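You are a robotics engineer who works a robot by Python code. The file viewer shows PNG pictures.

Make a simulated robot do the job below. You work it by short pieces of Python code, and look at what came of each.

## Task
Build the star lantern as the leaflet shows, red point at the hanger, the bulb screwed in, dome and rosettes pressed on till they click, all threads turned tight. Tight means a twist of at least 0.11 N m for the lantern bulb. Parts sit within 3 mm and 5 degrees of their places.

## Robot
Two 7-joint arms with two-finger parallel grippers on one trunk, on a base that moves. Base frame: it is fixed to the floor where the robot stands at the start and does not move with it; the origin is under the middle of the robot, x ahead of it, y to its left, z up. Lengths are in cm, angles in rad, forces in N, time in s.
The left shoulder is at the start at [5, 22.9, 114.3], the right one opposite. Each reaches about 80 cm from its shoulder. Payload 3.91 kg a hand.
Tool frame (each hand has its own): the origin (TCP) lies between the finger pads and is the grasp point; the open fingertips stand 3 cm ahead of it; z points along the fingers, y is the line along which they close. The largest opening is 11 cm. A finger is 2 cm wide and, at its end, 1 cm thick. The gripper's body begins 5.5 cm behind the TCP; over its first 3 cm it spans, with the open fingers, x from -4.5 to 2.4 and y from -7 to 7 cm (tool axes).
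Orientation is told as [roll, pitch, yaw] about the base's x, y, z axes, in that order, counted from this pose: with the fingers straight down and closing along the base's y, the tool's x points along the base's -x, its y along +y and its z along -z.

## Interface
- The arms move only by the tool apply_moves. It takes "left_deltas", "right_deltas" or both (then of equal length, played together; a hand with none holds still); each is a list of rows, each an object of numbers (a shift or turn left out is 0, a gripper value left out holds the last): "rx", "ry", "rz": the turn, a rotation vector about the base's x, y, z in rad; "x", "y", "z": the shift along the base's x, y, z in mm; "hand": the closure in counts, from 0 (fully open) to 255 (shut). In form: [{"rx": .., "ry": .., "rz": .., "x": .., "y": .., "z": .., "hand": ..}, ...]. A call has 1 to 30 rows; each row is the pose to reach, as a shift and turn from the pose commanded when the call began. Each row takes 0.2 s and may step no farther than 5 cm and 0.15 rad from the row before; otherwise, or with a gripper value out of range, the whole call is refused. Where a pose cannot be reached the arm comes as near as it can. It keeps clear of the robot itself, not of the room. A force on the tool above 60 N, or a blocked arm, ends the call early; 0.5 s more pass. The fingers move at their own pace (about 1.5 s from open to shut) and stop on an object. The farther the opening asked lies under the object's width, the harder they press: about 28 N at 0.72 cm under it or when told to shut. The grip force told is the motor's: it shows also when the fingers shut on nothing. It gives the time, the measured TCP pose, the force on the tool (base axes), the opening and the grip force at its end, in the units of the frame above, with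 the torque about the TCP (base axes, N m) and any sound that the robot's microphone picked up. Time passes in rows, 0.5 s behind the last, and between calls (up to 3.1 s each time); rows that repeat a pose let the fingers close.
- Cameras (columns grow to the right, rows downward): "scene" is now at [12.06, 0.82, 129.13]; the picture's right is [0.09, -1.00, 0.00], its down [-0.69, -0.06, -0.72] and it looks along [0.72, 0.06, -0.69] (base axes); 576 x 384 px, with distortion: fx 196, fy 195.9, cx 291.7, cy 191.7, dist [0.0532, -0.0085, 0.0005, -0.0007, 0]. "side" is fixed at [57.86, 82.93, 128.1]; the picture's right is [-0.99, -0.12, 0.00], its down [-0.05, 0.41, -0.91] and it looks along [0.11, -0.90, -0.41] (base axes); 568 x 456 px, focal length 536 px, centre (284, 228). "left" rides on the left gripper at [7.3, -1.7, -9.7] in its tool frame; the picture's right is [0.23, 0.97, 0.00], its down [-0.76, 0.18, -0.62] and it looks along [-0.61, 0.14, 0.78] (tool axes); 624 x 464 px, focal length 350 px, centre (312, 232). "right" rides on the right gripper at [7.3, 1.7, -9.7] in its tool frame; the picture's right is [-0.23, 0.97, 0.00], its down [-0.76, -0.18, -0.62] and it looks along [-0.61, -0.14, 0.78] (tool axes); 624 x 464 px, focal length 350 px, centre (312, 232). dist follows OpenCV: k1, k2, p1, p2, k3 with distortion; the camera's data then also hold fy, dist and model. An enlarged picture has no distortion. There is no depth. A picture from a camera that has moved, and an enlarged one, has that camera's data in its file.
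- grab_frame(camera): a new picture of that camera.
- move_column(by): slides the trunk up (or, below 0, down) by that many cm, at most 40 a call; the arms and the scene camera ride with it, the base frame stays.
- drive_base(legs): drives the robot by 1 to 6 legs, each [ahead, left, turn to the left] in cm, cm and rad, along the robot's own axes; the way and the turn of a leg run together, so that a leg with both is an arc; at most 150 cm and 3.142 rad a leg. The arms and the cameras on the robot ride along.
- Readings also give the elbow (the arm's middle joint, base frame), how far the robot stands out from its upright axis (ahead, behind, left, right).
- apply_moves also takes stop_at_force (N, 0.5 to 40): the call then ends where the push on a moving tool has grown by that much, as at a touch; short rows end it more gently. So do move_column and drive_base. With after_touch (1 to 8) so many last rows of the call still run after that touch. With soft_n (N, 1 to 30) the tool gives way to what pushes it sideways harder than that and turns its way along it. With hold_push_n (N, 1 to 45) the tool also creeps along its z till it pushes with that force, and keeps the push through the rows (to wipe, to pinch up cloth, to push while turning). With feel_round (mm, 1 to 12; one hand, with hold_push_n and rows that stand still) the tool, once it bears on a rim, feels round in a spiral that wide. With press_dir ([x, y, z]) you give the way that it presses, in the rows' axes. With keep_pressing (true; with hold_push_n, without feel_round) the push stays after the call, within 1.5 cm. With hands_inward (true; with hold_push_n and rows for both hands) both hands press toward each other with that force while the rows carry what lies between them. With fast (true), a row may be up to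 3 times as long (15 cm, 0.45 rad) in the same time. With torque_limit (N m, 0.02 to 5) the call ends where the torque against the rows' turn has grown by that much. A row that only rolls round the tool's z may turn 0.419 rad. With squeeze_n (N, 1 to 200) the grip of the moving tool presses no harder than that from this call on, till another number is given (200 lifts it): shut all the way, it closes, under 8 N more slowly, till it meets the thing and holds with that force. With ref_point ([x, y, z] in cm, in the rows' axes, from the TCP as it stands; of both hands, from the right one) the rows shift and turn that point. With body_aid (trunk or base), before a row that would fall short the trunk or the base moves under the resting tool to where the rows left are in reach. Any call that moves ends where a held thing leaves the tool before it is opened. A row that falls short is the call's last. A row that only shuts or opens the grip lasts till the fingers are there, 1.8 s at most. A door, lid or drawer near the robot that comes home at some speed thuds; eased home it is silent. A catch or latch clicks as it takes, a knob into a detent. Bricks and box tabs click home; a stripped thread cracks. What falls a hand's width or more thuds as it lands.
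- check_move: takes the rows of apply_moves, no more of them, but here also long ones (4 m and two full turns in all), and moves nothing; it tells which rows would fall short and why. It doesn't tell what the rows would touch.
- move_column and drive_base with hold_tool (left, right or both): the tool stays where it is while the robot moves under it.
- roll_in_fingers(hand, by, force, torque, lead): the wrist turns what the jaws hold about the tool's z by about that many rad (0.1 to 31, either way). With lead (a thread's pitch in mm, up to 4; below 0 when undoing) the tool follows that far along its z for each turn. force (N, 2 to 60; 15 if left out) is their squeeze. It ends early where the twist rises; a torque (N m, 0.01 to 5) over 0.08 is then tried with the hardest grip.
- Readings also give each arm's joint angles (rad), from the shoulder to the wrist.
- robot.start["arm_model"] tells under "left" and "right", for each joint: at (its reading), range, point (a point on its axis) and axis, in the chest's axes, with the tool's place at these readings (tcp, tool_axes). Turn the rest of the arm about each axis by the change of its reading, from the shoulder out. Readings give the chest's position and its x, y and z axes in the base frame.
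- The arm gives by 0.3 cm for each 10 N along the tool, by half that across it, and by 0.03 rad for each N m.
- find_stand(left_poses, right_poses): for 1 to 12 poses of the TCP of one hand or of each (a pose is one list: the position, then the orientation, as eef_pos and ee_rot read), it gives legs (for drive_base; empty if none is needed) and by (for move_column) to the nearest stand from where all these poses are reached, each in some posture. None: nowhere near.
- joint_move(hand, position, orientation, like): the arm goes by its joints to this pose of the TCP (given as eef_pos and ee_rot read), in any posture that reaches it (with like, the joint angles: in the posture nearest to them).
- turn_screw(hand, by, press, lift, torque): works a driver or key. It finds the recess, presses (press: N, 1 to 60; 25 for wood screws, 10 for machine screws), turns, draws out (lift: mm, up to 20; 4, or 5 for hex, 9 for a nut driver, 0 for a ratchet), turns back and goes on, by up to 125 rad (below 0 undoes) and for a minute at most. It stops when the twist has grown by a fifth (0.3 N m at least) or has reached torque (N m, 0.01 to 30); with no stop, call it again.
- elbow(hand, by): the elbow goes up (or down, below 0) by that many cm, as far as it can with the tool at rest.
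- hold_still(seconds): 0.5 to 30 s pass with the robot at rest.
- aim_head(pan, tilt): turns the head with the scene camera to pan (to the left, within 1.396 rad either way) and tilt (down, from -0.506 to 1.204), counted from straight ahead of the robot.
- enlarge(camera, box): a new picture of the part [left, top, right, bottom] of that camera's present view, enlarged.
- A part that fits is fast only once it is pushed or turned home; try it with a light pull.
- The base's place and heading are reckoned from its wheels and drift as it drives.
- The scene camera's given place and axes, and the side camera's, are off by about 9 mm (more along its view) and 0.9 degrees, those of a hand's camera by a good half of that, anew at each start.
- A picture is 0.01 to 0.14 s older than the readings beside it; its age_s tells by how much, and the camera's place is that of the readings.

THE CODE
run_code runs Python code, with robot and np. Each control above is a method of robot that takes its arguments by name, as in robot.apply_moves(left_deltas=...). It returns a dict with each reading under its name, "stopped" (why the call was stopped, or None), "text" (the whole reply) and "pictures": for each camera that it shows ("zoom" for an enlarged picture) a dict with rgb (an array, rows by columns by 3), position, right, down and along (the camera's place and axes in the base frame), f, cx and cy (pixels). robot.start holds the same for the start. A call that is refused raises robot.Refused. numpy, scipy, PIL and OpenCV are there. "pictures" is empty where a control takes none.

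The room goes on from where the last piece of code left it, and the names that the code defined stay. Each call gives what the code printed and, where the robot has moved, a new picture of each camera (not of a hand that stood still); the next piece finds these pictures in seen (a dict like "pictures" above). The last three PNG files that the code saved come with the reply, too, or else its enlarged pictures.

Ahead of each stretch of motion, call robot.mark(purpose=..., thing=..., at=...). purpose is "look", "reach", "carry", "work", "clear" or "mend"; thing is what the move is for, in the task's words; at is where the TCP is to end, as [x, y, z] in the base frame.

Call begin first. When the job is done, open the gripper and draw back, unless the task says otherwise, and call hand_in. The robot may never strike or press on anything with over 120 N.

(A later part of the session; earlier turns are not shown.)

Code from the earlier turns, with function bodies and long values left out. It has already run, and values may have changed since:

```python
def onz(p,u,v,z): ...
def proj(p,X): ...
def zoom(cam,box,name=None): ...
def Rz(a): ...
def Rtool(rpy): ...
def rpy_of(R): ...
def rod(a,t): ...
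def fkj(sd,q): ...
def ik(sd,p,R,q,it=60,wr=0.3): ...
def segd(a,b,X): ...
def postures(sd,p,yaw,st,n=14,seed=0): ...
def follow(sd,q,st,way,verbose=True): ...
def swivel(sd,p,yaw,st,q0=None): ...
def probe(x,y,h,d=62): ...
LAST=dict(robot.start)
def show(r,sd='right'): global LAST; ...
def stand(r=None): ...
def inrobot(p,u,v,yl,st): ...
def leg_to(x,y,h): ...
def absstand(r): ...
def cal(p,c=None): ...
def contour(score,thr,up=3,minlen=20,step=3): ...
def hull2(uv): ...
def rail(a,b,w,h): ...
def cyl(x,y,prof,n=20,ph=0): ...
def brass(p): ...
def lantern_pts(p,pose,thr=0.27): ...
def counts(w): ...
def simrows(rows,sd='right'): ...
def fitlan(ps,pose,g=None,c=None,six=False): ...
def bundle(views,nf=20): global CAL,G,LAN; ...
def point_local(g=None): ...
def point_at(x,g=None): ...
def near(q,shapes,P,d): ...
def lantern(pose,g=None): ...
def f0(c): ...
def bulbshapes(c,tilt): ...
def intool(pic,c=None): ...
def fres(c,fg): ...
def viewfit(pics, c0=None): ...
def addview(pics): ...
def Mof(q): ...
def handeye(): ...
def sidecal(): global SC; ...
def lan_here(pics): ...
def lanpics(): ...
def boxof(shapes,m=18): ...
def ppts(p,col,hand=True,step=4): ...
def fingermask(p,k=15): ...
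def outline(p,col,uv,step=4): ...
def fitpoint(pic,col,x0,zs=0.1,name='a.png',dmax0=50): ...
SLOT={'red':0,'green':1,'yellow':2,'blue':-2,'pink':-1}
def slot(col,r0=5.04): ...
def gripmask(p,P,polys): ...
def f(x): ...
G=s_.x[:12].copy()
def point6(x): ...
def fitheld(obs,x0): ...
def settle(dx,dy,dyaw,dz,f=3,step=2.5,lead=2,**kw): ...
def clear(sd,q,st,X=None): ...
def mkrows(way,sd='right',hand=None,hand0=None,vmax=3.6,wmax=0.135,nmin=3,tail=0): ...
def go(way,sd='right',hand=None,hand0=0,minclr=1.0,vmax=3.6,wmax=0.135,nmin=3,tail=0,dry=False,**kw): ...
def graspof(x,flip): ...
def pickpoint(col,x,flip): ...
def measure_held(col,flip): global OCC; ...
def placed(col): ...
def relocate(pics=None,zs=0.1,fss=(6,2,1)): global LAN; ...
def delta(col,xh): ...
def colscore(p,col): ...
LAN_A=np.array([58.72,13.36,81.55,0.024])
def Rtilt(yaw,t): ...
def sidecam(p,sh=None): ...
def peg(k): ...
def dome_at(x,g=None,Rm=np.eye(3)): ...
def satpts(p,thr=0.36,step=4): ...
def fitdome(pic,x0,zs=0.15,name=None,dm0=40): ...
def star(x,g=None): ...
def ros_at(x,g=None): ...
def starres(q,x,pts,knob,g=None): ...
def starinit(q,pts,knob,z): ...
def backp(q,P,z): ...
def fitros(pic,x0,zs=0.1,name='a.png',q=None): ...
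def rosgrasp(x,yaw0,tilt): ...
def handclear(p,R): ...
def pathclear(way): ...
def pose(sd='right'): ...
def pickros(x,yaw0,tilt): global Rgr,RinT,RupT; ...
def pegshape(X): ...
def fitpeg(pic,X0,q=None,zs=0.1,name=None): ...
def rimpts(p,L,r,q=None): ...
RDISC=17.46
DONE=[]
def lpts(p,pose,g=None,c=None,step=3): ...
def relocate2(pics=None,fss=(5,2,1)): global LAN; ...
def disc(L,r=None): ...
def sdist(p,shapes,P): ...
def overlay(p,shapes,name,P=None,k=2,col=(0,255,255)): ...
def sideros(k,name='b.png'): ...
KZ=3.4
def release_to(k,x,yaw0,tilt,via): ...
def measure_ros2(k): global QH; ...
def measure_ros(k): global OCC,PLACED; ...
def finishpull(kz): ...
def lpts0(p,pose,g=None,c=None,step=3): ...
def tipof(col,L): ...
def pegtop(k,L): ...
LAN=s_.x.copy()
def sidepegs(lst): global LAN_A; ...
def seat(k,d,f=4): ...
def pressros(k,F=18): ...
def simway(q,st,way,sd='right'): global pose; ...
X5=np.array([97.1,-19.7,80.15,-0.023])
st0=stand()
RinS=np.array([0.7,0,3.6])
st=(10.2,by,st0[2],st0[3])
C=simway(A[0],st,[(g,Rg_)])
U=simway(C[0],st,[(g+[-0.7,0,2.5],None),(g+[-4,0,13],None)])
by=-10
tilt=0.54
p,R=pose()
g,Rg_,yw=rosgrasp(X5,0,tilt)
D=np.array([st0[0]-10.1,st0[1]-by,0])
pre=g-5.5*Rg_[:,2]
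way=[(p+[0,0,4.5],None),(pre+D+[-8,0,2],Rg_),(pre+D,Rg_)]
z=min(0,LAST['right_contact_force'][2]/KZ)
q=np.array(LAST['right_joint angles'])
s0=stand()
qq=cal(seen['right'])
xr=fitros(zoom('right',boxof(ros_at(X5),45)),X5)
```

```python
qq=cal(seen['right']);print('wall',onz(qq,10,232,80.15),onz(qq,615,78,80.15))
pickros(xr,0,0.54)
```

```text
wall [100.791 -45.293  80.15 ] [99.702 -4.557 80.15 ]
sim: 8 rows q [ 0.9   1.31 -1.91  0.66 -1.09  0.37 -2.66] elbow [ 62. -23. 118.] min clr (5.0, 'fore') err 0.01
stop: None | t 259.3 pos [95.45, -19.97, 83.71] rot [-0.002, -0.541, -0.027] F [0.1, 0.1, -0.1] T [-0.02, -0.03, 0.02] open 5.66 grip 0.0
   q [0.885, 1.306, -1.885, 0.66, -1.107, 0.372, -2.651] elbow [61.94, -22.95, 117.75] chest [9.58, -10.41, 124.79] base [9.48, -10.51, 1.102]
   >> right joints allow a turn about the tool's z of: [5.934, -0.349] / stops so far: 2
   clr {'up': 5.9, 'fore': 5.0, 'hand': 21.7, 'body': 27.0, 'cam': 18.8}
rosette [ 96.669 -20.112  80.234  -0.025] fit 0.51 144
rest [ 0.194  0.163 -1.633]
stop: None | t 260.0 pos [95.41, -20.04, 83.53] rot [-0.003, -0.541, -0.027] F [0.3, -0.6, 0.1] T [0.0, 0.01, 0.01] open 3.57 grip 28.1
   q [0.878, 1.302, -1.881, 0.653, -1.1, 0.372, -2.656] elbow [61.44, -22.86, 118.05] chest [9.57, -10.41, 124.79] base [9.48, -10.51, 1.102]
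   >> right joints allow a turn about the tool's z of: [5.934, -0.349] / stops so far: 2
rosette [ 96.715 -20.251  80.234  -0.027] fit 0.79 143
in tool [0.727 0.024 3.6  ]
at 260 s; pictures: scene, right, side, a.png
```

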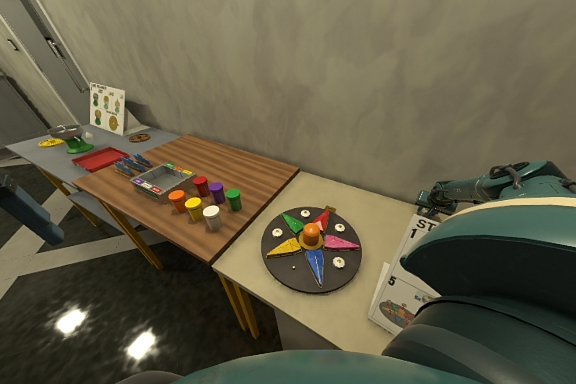

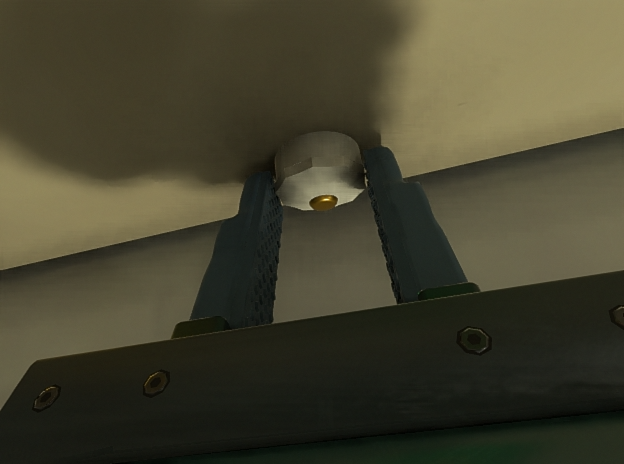

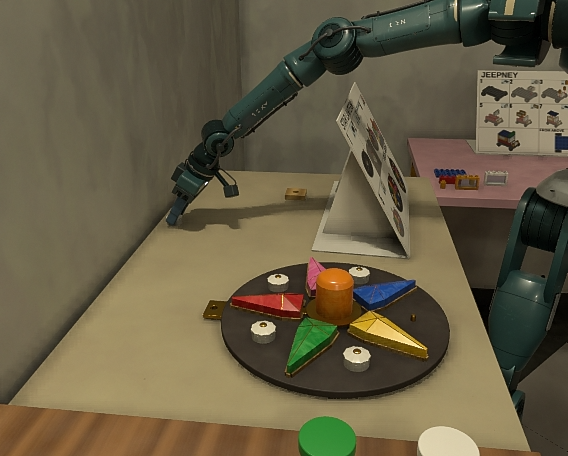

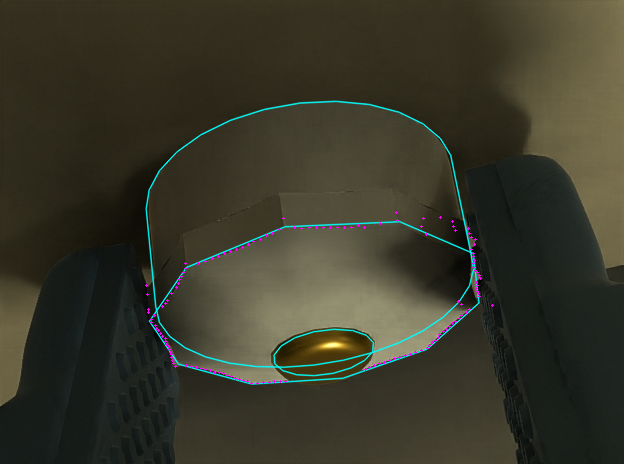

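```python
p,R=pose();q=np.array(LAST['right_joint angles']);st=stand()
for up in ([-3,4,13],[-3,7,13],[-4,9,13]):
    U=simway(q,st,[(p+[-0.7,0.2,2.5],None),(p+up,None)]);print('UP',up,np.round(U[0],2),U[1:3],U[5])
    for bx_,by2 in ((-9,10),(-12,12),(-14,13)):
        st2=(bx_,by2,st[2],st[3])
        cd=min(min(clear('right',U[0],tuple(np.array(st)*(1-u)+np.array(st2)*u))[0].values()) for u in np.linspace(0,1,16));h_=Rz(st[2])@fkj('right',U[0])[0]+[bx_,by2,st[3]]
        RP=Rgr;t=peg(2)-RP@RinT
        E=simway(U[0],st2,[(t+[5,-1,9.5],RP),(t+[0,0,2.4],RP),(t,RP)]);print('  ',bx_,by2,'drive %.1f'%cd,np.round(h_),np.round(E[0],2),E[1:6],'q5min %.2f'%E[6][:,4].min())
```

```text
UP [-3, 4, 13] [ 1.39  1.66 -1.82  1.25 -1.89  0.79 -2.18] ((6.2, 'fore'), 0.01) [ 60. -31. 124.]
   -9 10 drive 5.4 [74.  4. 97.] [ 1.19  1.49 -2.11  2.11 -2.73  1.15 -0.84] ((8.1, 'body'), 0.0, 7.4, 12, array([ 43.,  -7., 122.])) q5min -2.73
   -12 12 drive 5.2 [71.  6. 97.] [ 1.22  1.57 -2.13  2.05 -2.72  1.04 -0.92] ((8.6, 'body'), 0.0, 7.4, 11, array([ 39.,  -7., 123.])) q5min -2.72
   -14 13 drive 5.1 [69.  7. 97.] [ 1.24  1.6  -2.14  2.   -2.7   0.98 -0.98] ((8.9, 'body'), 0.0, 7.4, 10, array([ 37.,  -7., 124.])) q5min -2.70
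UP [-3, 7, 13] [ 1.41  1.6  -1.83  1.24 -1.92  0.83 -2.13] ((6.3, 'fore'), 0.01) [ 60. -30. 124.]
   -9 10 drive 6.0 [74.  7. 97.] [ 1.21  1.49 -2.13  2.11 -2.73  1.14 -0.83] ((9.8, 'body'), 0.0, 7.4, 12, array([ 43.,  -7., 122.])) q5min -2.73
   -12 12 drive 5.8 [71.  9. 97.] [ 1.24  1.57 -2.16  2.05 -2.72  1.04 -0.92] ((10.7, 'body'), 0.0, 7.4, 11, array([ 39.,  -7., 123.])) q5min -2.72
   -14 13 drive 5.7 [69. 10. 97.] [ 1.26  1.6  -2.16  2.   -2.7   0.98 -0.98] ((11.1, 'body'), 0.0, 7.4, 10, array([ 37.,  -7., 123.])) q5min -2.70
UP [-4, 9, 13] [ 1.41  1.59 -1.82  1.29 -1.97  0.86 -2.05] ((6.2, 'fore'), 0.01) [ 61. -29. 124.]
   -9 10 drive 6.2 [73.  9. 97.] [ 1.21  1.49 -2.13  2.11 -2.73  1.14 -0.83] ((10.8, 'body'), 0.0, 7.4, 11, array([ 43.,  -7., 122.])) q5min -2.73
   -12 12 drive 6.0 [70. 11. 97.] [ 1.24  1.57 -2.15  2.05 -2.72  1.04 -0.92] ((11.8, 'body'), 0.0, 7.4, 11, array([ 39.,  -7., 123.])) q5min -2.72
   -14 13 drive 5.9 [68. 12. 97.] [ 1.26  1.6  -2.16  2.   -2.7   0.98 -0.98] ((12.5, 'body'), 0.0, 7.4, 10, array([ 37.,  -7., 123.])) q5min -2.70
at 260 s; pictures: none, as the robot has not moved
```

```python
RP=Rgr.copy();t=peg(2)-RP@RinT
robot.mark(purpose='carry',thing='rosette',at=[float(v) for v in t])
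r=go([(p+[-0.7,0.2,2.5],None),(p+[-3,8,13],None)],vmax=3.2);assert r['stopped'] is None
q=np.array(LAST['right_joint angles']);st=stand();st2=(-12,12,st[2],st[3])
cd=min(min(clear('right',q,tuple(np.array(st)*(1-u)+np.array(st2)*u))[0].values()) for u in np.linspace(0,1,16));print('drive clr',cd);assert cd>4.5
r=show(robot.drive_base(legs=[leg_to(-12,12,st[2])]))
s_=robot.grab_frame(camera='side')['pictures']['side'];p,R=pose();x=np.r_[p+R@RinT,rpy_of(R)[2]]
a=LAN_A[3]+np.pi/5+2*2*np.pi/5;XA=LAN_A[:3]+G[9]*np.array([np.cos(a),np.sin(a),0]);u,v=proj(sidecam(s_),x[:3])[0];sp=zoom('side',[u-47,v-38,u+48,v+38]);overlay(sidecam(sp,peg(2)-XA),ros_at(x)[::2],'b.png',k=1)
```

```text
sim: 7 rows q [ 1.41  1.58 -1.82  1.24 -1.93  0.84 -2.11] elbow [ 61. -29. 124.] min clr (6.1, 'fore') err 0.01
stop: None | t 261.9 pos [92.22, -12.02, 96.48] rot [-0.003, -0.541, -0.027] F [0.5, -0.7, -0.7] T [0.01, 0.01, -0.03] open 3.57 grip 28.3
   q [1.33, 1.583, -1.745, 1.244, -1.93, 0.838, -2.101] elbow [60.54, -28.86, 123.9] chest [9.58, -10.41, 124.79] base [9.48, -10.51, 1.102]
   >> right joints allow a turn about the tool's z of: [5.061, -0.873] / stops so far: 2
   clr {'up': 11.8, 'fore': 10.7, 'hand': 18.2, 'body': 25.0, 'cam': 17.1}
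drive clr 6.026649496184707
stop: None | t 265.3 pos [69.99, 10.95, 96.5] rot [-0.003, -0.541, -0.027] F [-0.8, 0.2, -0.2] T [0.01, 0.03, 0.01] open 3.57 grip 27.4
   q [1.33, 1.581, -1.745, 1.244, -1.93, 0.838, -2.101] elbow [38.43, -5.83, 123.66] chest [-12.76, 12.47, 124.61] base [-12.98, 12.46, 1.106]
   >> stops so far: 2
at 265 s; pictures: scene, right, left, side, b.png
```

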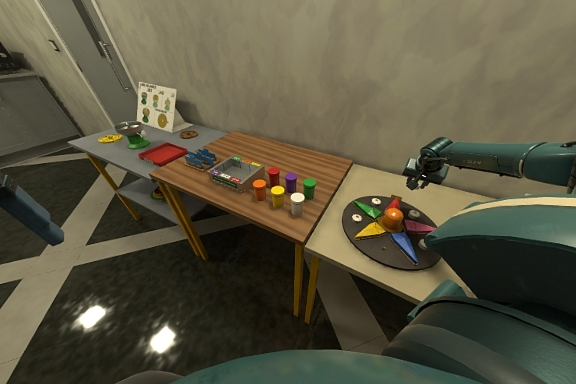

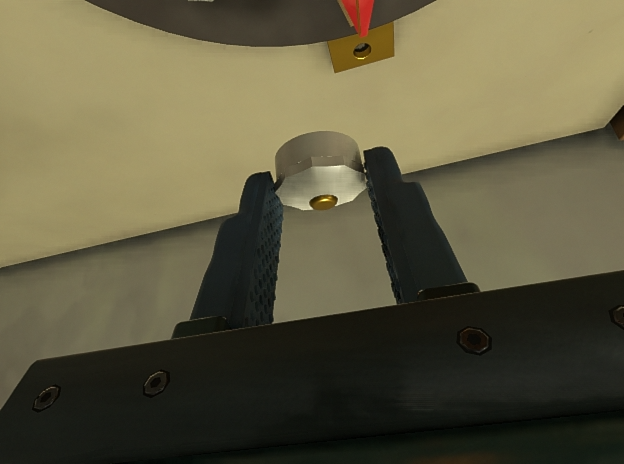

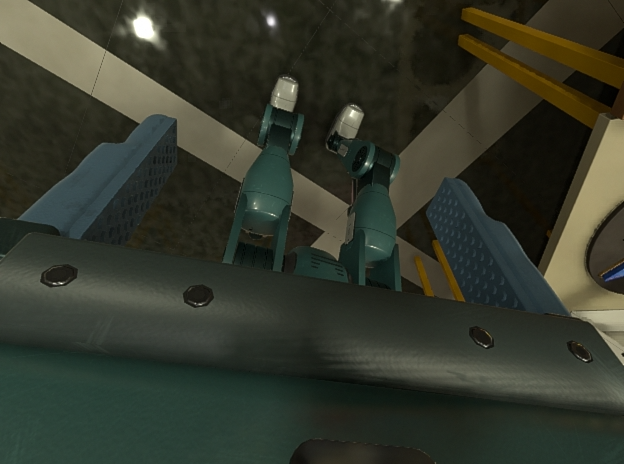

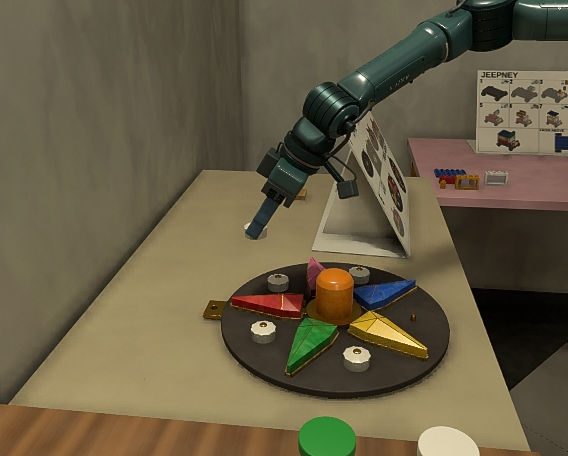

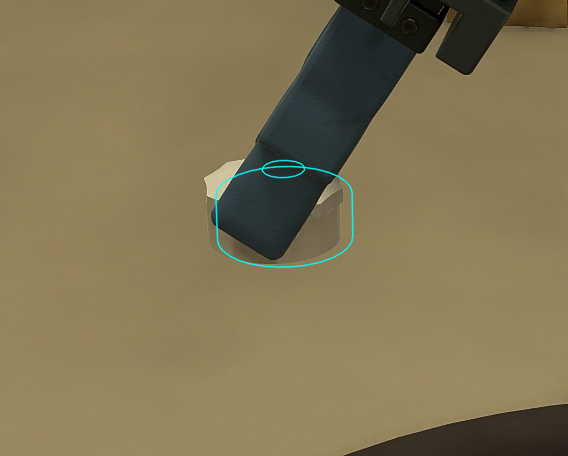

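```python
qq=cal(seen['right']);print('hanger far edge',(onz(qq,335,72,LAN[2]-0.3)+onz(qq,394,56,LAN[2]-0.3))/2,'rim',[np.round(np.linalg.norm(onz(qq,u,v,81.53)[:2]-LAN[:2]),2) for u,v in ((85,0),(250,46),(437,0))],RDISC,LAN)
LAN[0]-=0.25;LAN[2]=81.53
RP=Rgr.copy();t=peg(2)-RP@RinT;p,R=pose()
way=[(np.array([57,12.3,96.2]),RP),(t+[2.5,-0.2,8.0],RP),(t+[0,0,2.3],RP)]
pathclear(way);go(way+[(t,RP)],vmax=3.2,dry=True)
robot.mark(purpose='carry',thing='rosette',at=[float(v) for v in t])
r=go(way,vmax=3.2)
d=measure_ros2(2)
```

```text
hanger far edge [78.856 14.263 81.304] rim [np.float64(16.94), np.float64(16.95), np.float64(17.15)] 17.46 [58.991 13.703 81.604  0.018]
hand to lantern {'body': 9.3, 'cam': 10.6, 'arm': 12.7, 'fing': 3.2}
sim: 12 rows q [ 1.15  1.58 -2.07  2.04 -2.72  1.03 -0.94] elbow [ 38.  -6. 123.] min clr (12.2, 'body') err 0.00
sim: 11 rows q [ 1.18  1.64 -2.02  2.1  -2.67  1.06 -1.01] elbow [ 37.  -8. 124.] min clr (12.2, 'body') err 0.00
stop: None | t 268.0 pos [45.25, 13.58, 87.09] rot [-0.002, -0.541, -0.027] F [-0.2, 0.7, -1.2] T [-0.03, 0.02, 0.0] open 3.57 grip 27.9
   q [1.126, 1.641, -1.974, 2.093, -2.676, 1.054, -1.007] elbow [37.53, -7.92, 123.65] chest [-12.76, 12.45, 124.62] base [-12.99, 12.48, 1.106]
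   >> right joints allow a turn about the tool's z of: [4.014, -1.92] / stops so far: 2
   clr {'up': 23.8, 'fore': 22.5, 'hand': 20.6, 'body': 16.1, 'cam': 27.7}
rosette [43.51  16.158 83.909 -0.027] fit 4.75 59
check in tool [3.457 2.632 1.937] [0.727 0.024 3.6  ]
LAN [58.61  13.764 81.583  0.017] fit 0.23 [173, 228] [41, 14]
move [-0.202  0.093 -2.317]
at 268 s; pictures: scene, right, side, c.png, a.png, b.png
```

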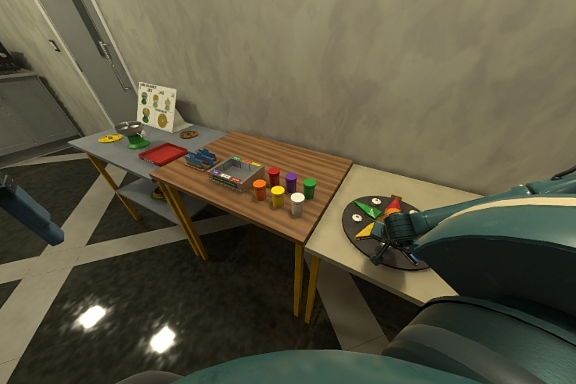

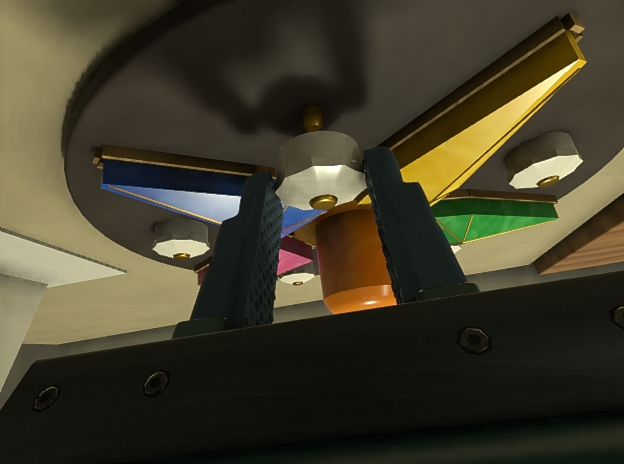

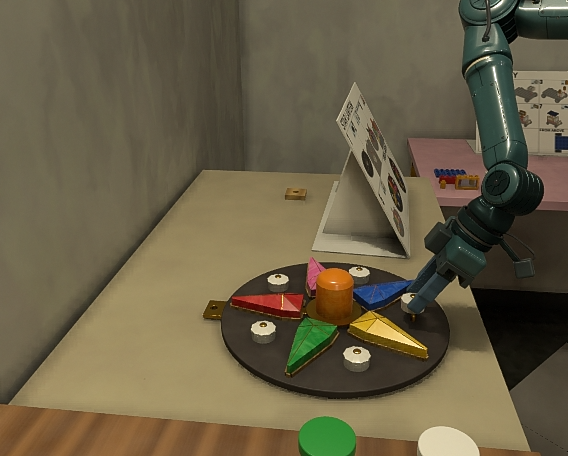

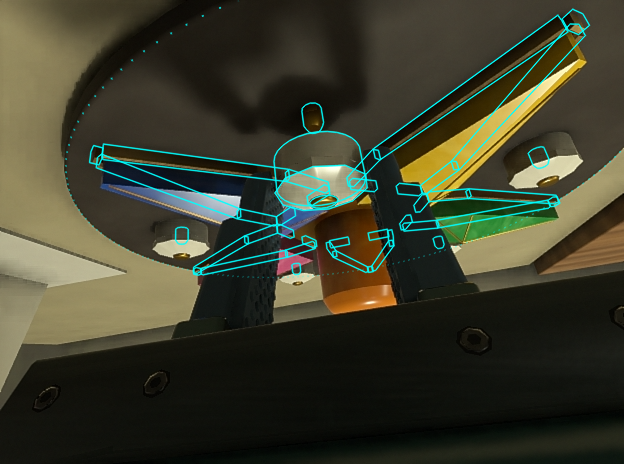

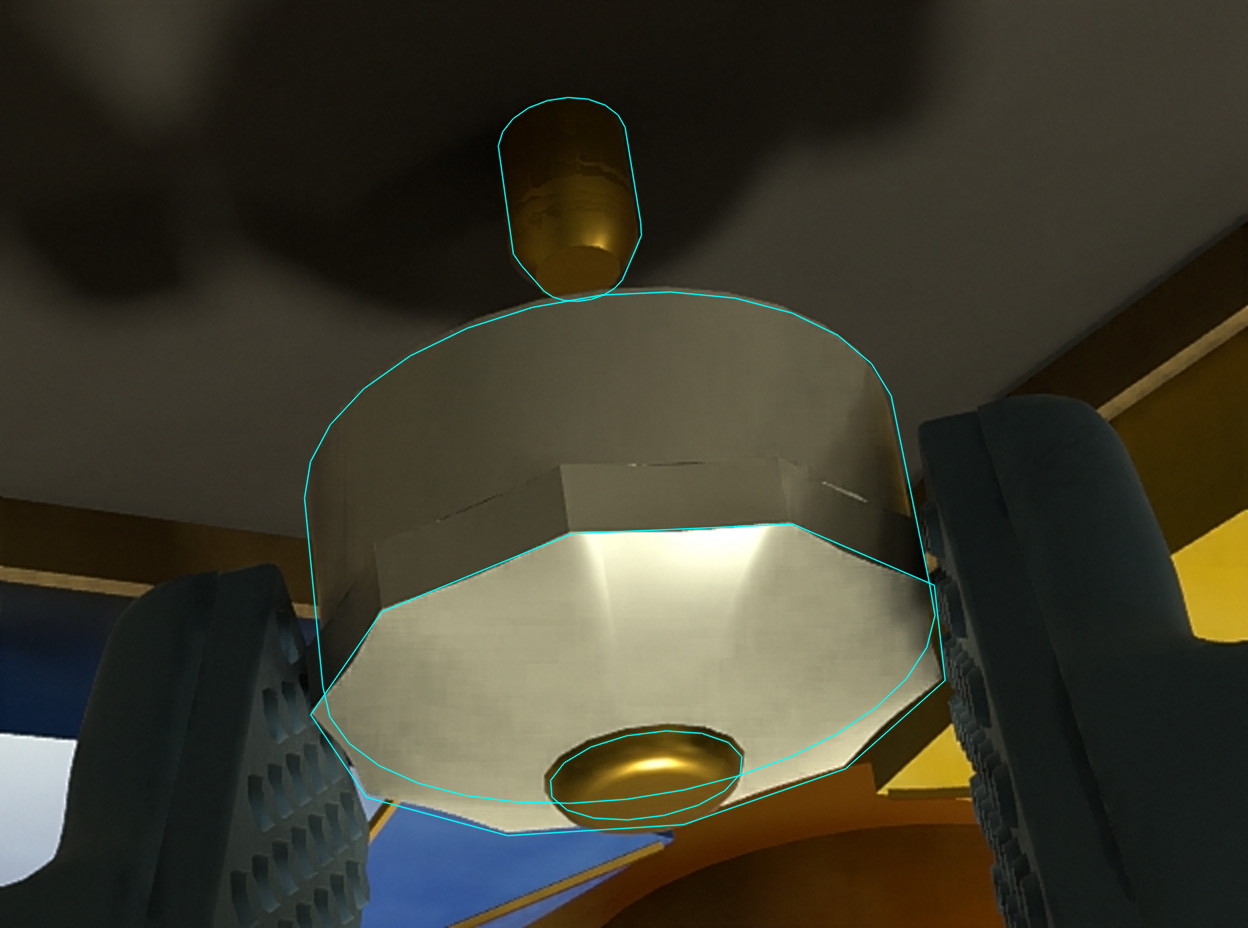

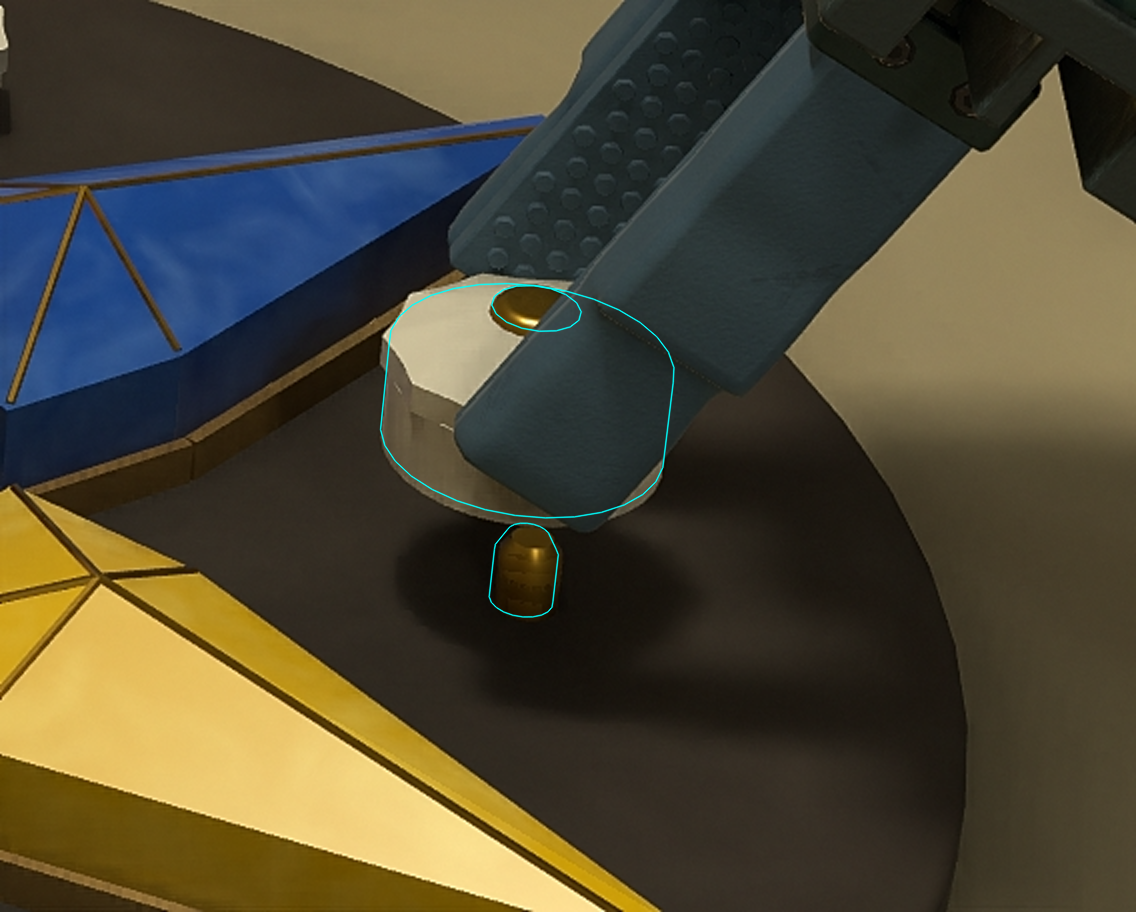

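```python
seat(2,d+[-0.05,0,0])
```

```text
stop: stopped in row 12 (right hand): the force on the tool changed by as much as was asked; the commanded pose now lies on the row's line, as far along as the tool got | t 271.0 pos [45.13, 13.63, 85.03] rot [-0.002, -0.541, -0.027] F [0.8, 0.0, 1.5] T [-0.03, -0.02, 0.03] open 3.57 grip 28.5
   q [1.087, 1.583, -1.998, 2.047, -2.721, 1.031, -0.934] elbow [38.03, -6.7, 123.34] chest [-12.77, 12.46, 124.62] base [-12.99, 12.48, 1.106]
   >> right joints allow a turn about the tool's z of: [3.84, -1.92] / stops so far: 2 / stopped in row 12 (right hand): the force on the tool changed by as much as was asked; the commanded pose now lies on the row's line, as far along as the tool got
rosette bottom over peg foot [-0.121 -0.011  0.129]
stop: None | t 272.1 pos [44.96, 13.61, 84.86] rot [-0.003, -0.557, -0.025] F [0.5, -0.8, 17.1] T [-0.06, -0.24, 0.04] open 3.57 grip 27.8
   q [1.079, 1.571, -2.002, 2.04, -2.742, 1.038, -0.911] elbow [38.26, -6.54, 122.94] chest [-12.98, 12.31, 124.74] base [-12.99, 12.48, 1.106]
   >> right joints allow a turn about the tool's z of: [3.84, -2.094] / heard: snap / stops so far: 2
rosette bottom over peg foot [-0.164 -0.007  0.064]
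stop: None | t 273.2 pos [44.99, 13.61, 84.88] rot [0.001, -0.544, -0.027] F [1.0, 2.5, 1.8] T [0.03, -0.1, -0.05] open 3.57 grip 28.1
   q [1.08, 1.58, -1.997, 2.044, -2.728, 1.028, -0.925] elbow [37.95, -6.56, 123.19] chest [-12.81, 12.47, 124.66] base [-12.99, 12.48, 1.106]
   >> right joints allow a turn about the tool's z of: [3.84, -1.92] / stops so far: 2
stop: None | t 274.1 pos [45.0, 13.6, 84.88] rot [-0.001, -0.541, -0.028] F [-0.2, 0.6, -3.5] T [0.06, 0.03, 0.04] open 3.57 grip 28.1
   q [1.08, 1.581, -1.993, 2.044, -2.721, 1.028, -0.932] elbow [37.95, -6.56, 123.19] chest [-12.78, 12.46, 124.65] base [-12.99, 12.48, 1.106]
   >> right joints allow a turn about the tool's z of: [3.84, -1.92] / stops so far: 2
rosette bottom over peg foot [-0.151 -0.036  0.147]
pressed: True
at 274 s; pictures: scene, right, side, a.png, b.png
```

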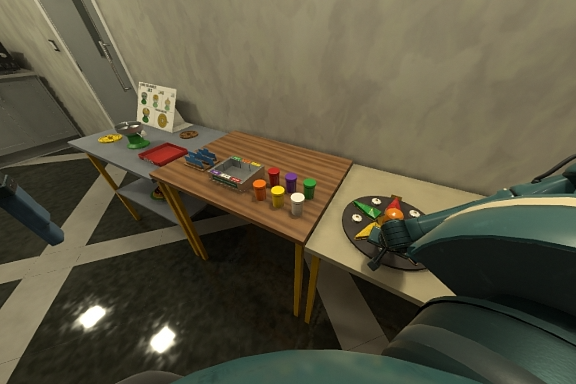

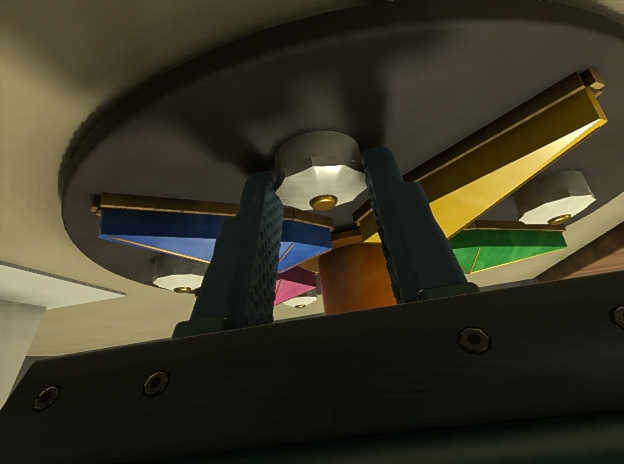

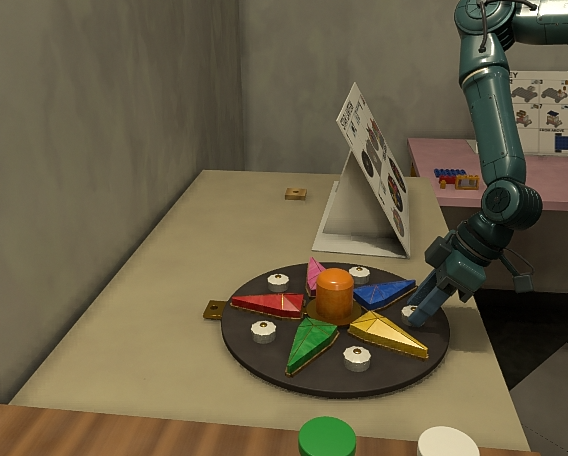

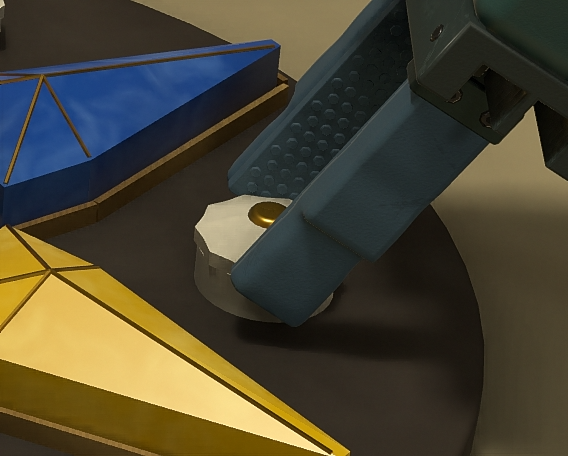

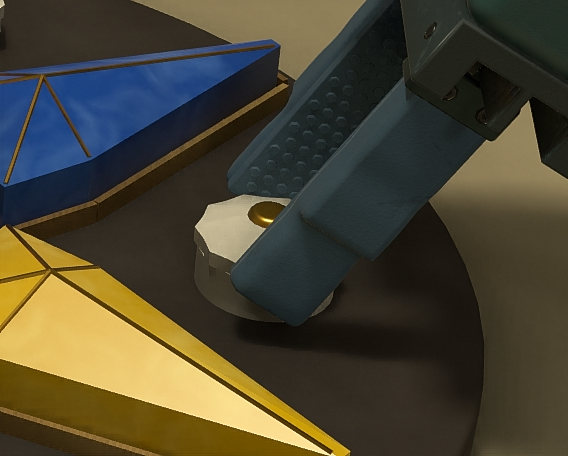

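```python
DONE.append(2);p,R=pose();e=p+[-5,0,17]
way=[(p+[-0.7,0,4.5],None),(e,None)];pathclear(way);go(way,dry=True)
robot.mark(purpose='clear',thing='rosette',at=[float(v) for v in e]);z=min(0,LAST['right_contact_force'][2]/KZ)
show(robot.apply_moves(right_deltas=[dict(z=z),dict(z=z,hand=counts(5.0))]))
r=go(way,hand=0,hand0=2)
zoom('side',[195,235,460,405],'b.png');zoom('scene',[325,180,460,280],'a.png');
```

```text
hand to lantern {'body': 8.1, 'cam': 14.2, 'arm': 14.3, 'fing': 2.5}
sim: 7 rows q [ 1.28  1.94 -1.64  2.51 -2.33  1.41 -1.28] elbow [ 32. -15. 127.] min clr (16.1, 'body') err 0.11
Traceback (most recent call last):
  File "code121", line 2, in <module>
    way=[(p+[-0.7,0,4.5],None),(e,None)];pathclear(way);go(way,dry=True)
                                                        ~~^^^^^^^^^^^^^^
  File "code53", line 29, in go
    t=robot.check_move(**{sd+'_deltas':rows})['text'];assert t.startswith('every row is in reach'),t
                                                             ~~~~~~~~~~~~^^^^^^^^^^^^^^^^^^^^^^^^^
AssertionError: right hand would fall short: row 7 (row 7: joint 4 at its end (1 is at the shoulder); short by 0.4 cm and 0.0 rad; the last pose is in reach with the trunk moved by -15.0 cm; with body_aid the robot looks for a place from which the rows are in reach)
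at 274 s; pictures: scene, side
```

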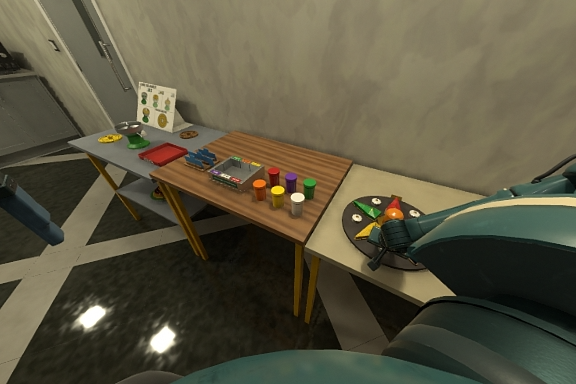

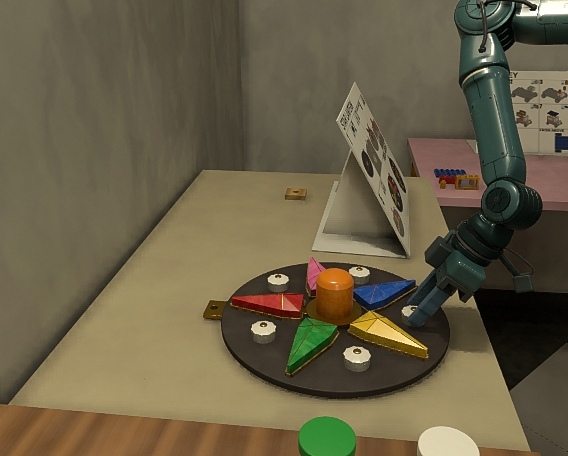

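```python
p,R=pose();e=p+[-5,1,17]
way=[(p+[-0.7,0,4.5],None),(e,Rtilt(-0.027,0.2))];pathclear(way);go(way,dry=True)
robot.mark(purpose='clear',thing='rosette',at=[float(v) for v in e]);z=min(0,LAST['right_contact_force'][2]/KZ)
show(robot.apply_moves(right_deltas=[dict(z=z),dict(z=z,hand=counts(5.0))]))
r=go(way,hand=0,hand0=2)
zoom('side',[195,235,460,405],'b.png');zoom('scene',[325,180,460,280],'a.png');
```

```text
hand to lantern {'body': 8.1, 'cam': 14.2, 'arm': 14.3, 'fing': 2.5}
sim: 7 rows q [ 1.33  1.92 -1.55  2.32 -1.85  1.37 -1.56] elbow [ 33. -14. 127.] min clr (16.1, 'body') err 0.00
stop: None | t 274.8 pos [44.97, 13.39, 85.01] rot [-0.001, -0.541, -0.028] F [-0.1, -0.6, 0.1] T [-0.03, 0.02, -0.02] open 4.96 grip 0.1
   q [1.079, 1.583, -1.995, 2.046, -2.723, 1.026, -0.932] elbow [37.96, -6.58, 123.2] chest [-12.8, 12.44, 124.66] base [-12.99, 12.48, 1.106]
   >> right joints allow a turn about the tool's z of: [3.84, -1.92] / stops so far: 2
sim: 7 rows q [ 1.33  1.93 -1.54  2.32 -1.85  1.37 -1.56] elbow [ 33. -14. 127.] min clr (16.0, 'body') err 0.00
stop: None | t 276.7 pos [40.24, 14.68, 102.38] rot [-0.001, -0.197, -0.026] F [-0.5, -0.3, 0.0] T [0.03, 0.03, 0.01] open 11.04 grip 0.1
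   q [1.321, 1.92, -1.527, 2.316, -1.84, 1.372, -1.566] elbow [32.67, -14.65, 126.84] chest [-12.81, 12.45, 124.67] base [-12.99, 12.48, 1.106]
   >> right joints allow a turn about the tool's z of: [4.538, -1.396] / stops so far: 2
   clr {'up': 28.9, 'fore': 27.8, 'hand': 27.4, 'body': 23.3, 'cam': 36.5}
at 277 s; pictures: scene, right, side, b.png, a.png
```

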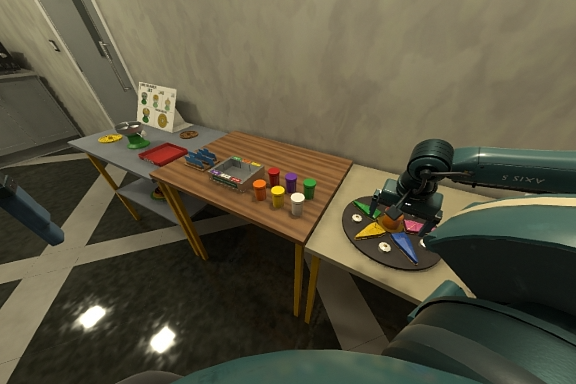

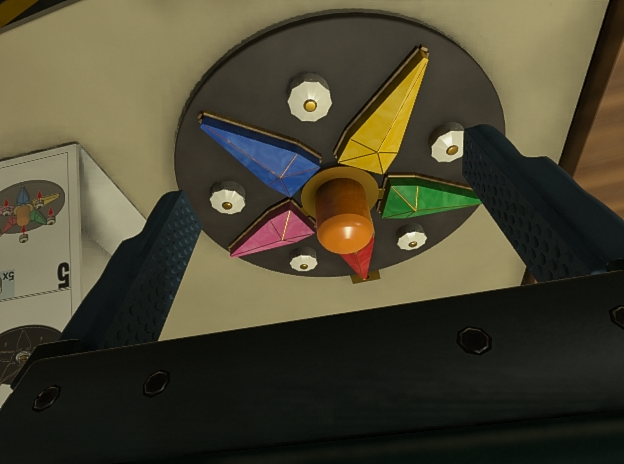

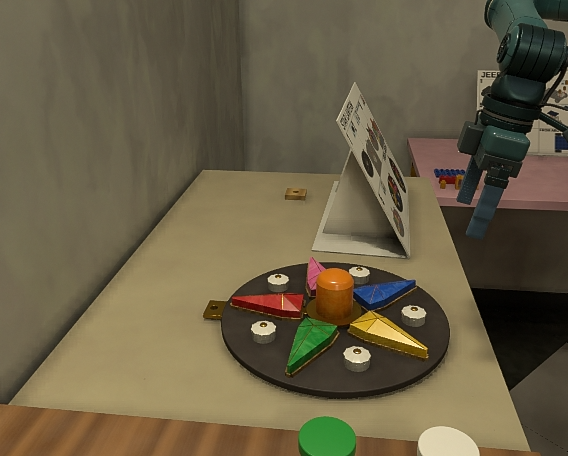

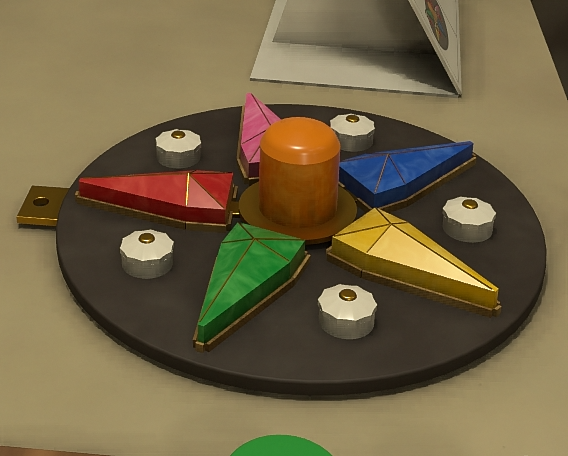

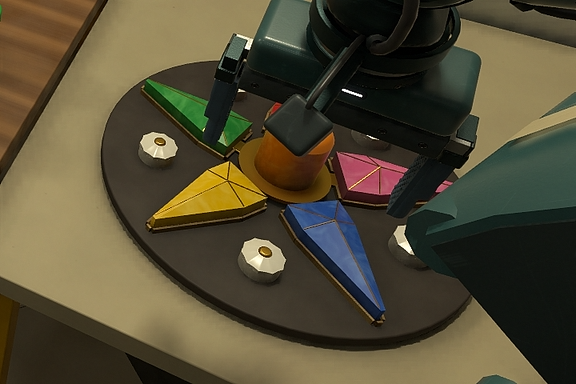

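```python
from PIL import Image
PLACED=sum([placed(c_) for c_ in SLOT],[]);OCC=PLACED+dome_at(LAN[:3]+[0,0,0.45])+sum([ros_at(np.r_[peg(j),0]) for j in range(5)],[])
pic=zoom('right',[150,0,540,295]);relocate2([pic])
for j in range(5):
    try:
        x=fitros(zoom('right',boxof(ros_at(np.r_[peg(j),0]),14)),np.r_[peg(j),0],zs=0.02,name=None);print('   offset from peg',j,x[:3]-peg(j))
    except AssertionError as e: print(j,e)
PLACED=sum([placed(c_) for c_ in SLOT],[])
overlay(cal(pic),PLACED+dome_at(LAN[:3]+[0,0,0.45])+sum([ros_at(np.r_[peg(j),0])[::2] for j in range(5)],[]),'a.png')
Image.fromarray(np.array(zoom('right',[0,160,110,320])['rgb']).astype(np.uint8)).rotate(180).save('b.png')
Image.fromarray(np.hstack([np.array(robot.start['pictures']['side']['rgb']),np.array(robot.grab_frame(camera='side')['pictures']['side']['rgb'])]).astype(np.uint8)).save('c.png')
```

```text
LAN [58.685 13.772 81.216  0.02 ] fit 0.62 [250] [91]
rosette [68.314 21.125 81.238 -0.278] fit 0.73 160
   offset from peg 0 [-0.075 -0.005  0.022]
rosette [54.705 25.308 81.228  0.005] fit 0.76 144
   offset from peg 1 [0.019 0.033 0.012]
rosette [46.284 13.533 81.626 -0.02 ] fit 0.34 160
   offset from peg 2 [-0.225  0.009  0.409]
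rosette [54.917  2.158 81.508 -0.228] fit 0.43 160
   offset from peg 3 [-0.241  0.041  0.292]
rosette [68.592  6.781 81.233 -0.042] fit 0.67 160
   offset from peg 4 [-0.089 -0.036  0.017]
at 277 s; pictures: a.png, b.png, c.png
```

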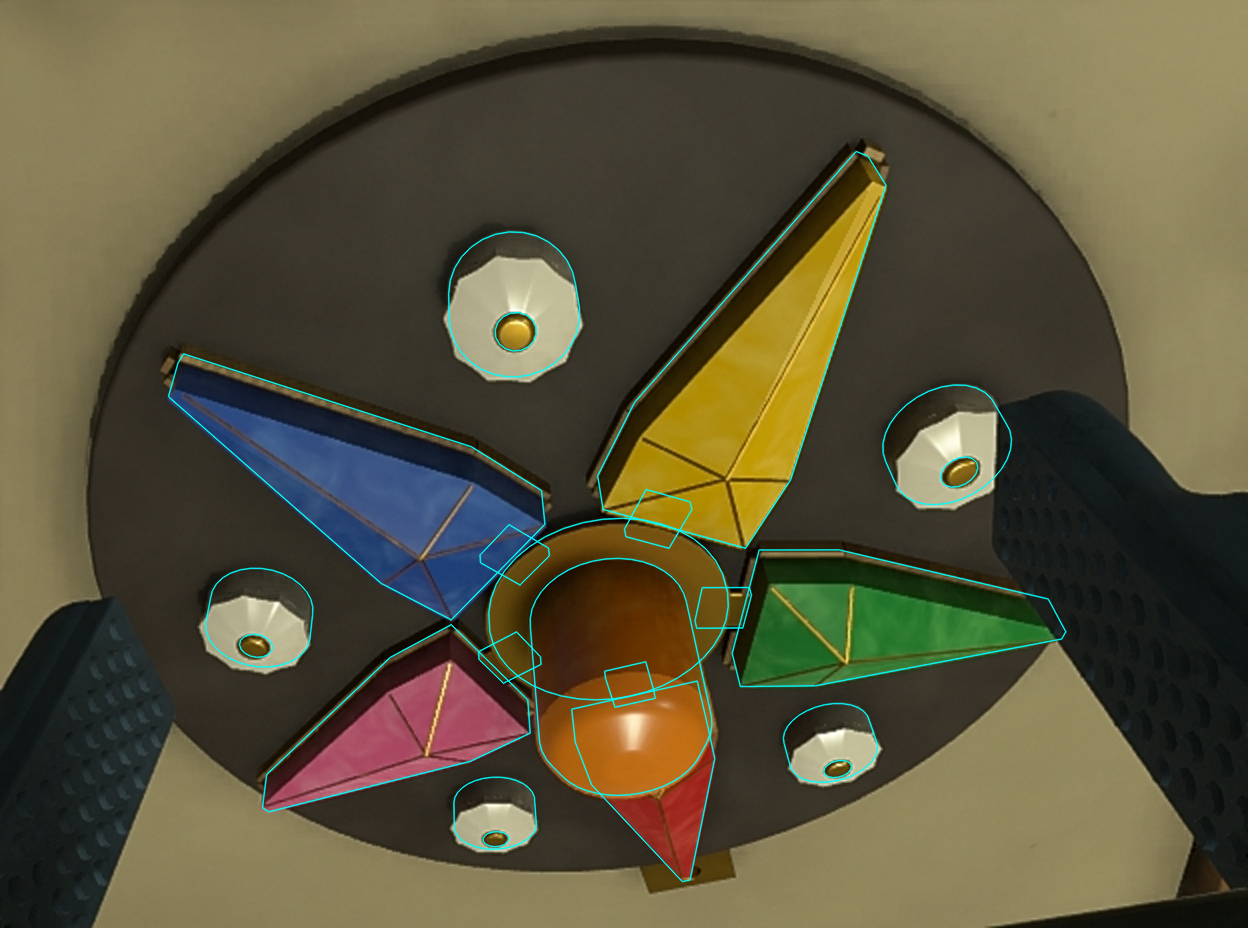

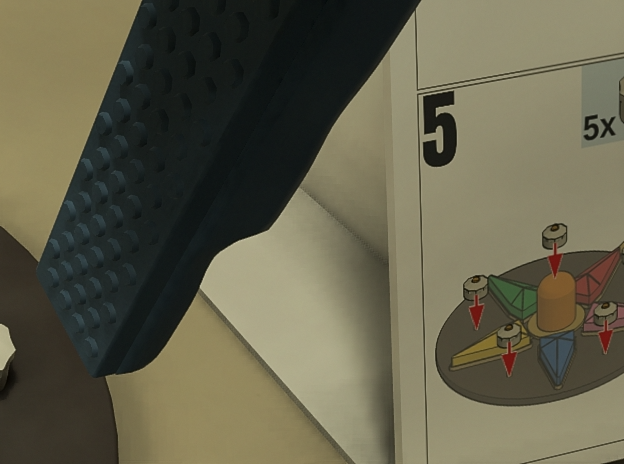

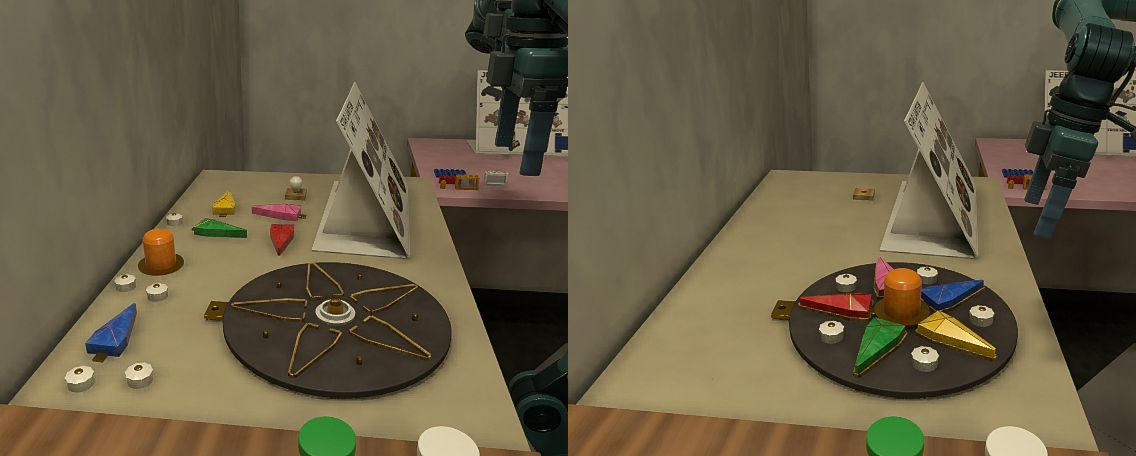

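```python
s_=robot.grab_frame(camera='side')['pictures']['side'];tiles=[]
for j in range(5):
    a=LAN_A[3]+np.pi/5+j*2*np.pi/5;XA=LAN_A[:3]+G[9]*np.array([np.cos(a),np.sin(a),0]);X=peg(j)
    u,v=proj(sidecam(s_,X-XA),X+[0,0,1])[0];sp=zoom('side',[u-47,v-38,u+48,v+38]);qs=sidecam(sp,X-XA)
    hp=zoom('right',boxof(ros_at(np.r_[X,0]),14));qh=cal(hp)
    try:
        xs=fitros(sp,np.r_[X,0],zs=0.002,name=None,q=qs);xh=fitros(hp,np.r_[X,0],zs=0.002,name=None)
        A_=np.zeros((3,3));b_=np.zeros(3)
        for q_,x_ in ((qs,xs),(qh,xh)):
            o=np.array(q_['position']);w=x_[:3]+[0,0,1.7]-o;w/=np.linalg.norm(w);M_=np.eye(3)-np.outer(w,w);A_+=M_;b_+=M_@o
        print('  two-view offset',j,np.round(np.linalg.solve(A_,b_)-[0,0,1.7]-X,2))
    except Exception as e: print(j,'fit failed',e)
    overlay(qs,ros_at(np.r_[X,0])[::2],'t.png',k=1);tiles.append(np.array(Image.open('t.png').convert('RGB'))[98:358,154:414])
Image.fromarray(np.hstack(tiles)).save('c.png')
```

```text
rosette [68.36  20.948 81.217 -0.283] fit 0.62 160
rosette [68.343 21.129 81.217 -0.278] fit 0.76 160
  two-view offset 0 [-0.08 -0.02  0.07]
rosette [54.704 25.183 81.217 -0.002] fit 0.69 160
rosette [54.715 25.311 81.217  0.005] fit 0.78 141
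  two-view offset 1 [0.   0.01 0.06]
rosette [46.429 13.488 81.217 -0.023] fit 0.70 160
rosette [46.506 13.494 81.217 -0.039] fit 1.90 160
  two-view offset 2 [-0.05 -0.01  0.04]
rosette [54.979  2.029 81.217 -0.238] fit 0.69 160
rosette [55.17   2.005 81.217 -0.229] fit 1.35 160
  two-view offset 3 [-0.14 -0.02  0.09]
rosette [68.528  6.646 81.217 -0.051] fit 0.60 160
rosette [68.615  6.776 81.217 -0.042] fit 0.70 160
  two-view offset 4 [-0.18 -0.01  0.09]
at 277 s; pictures: t.png, c.png
```

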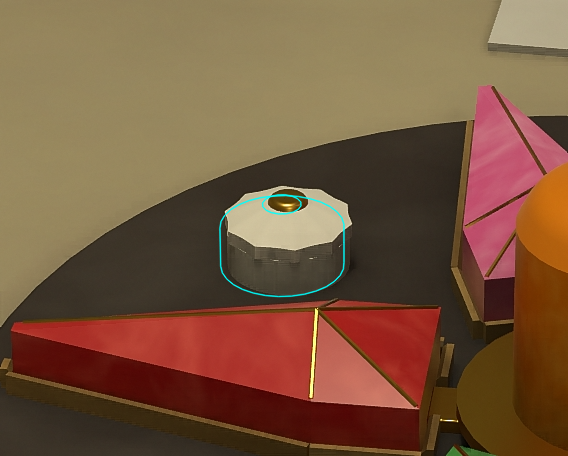

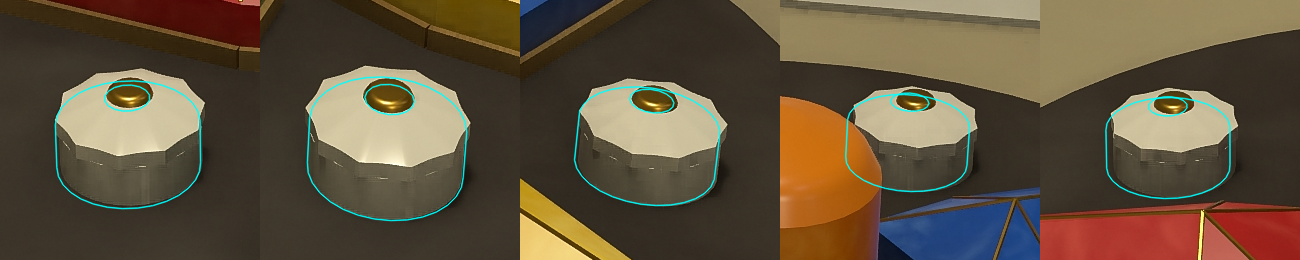

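Request:
hand_in()

```text
Handed in.
```

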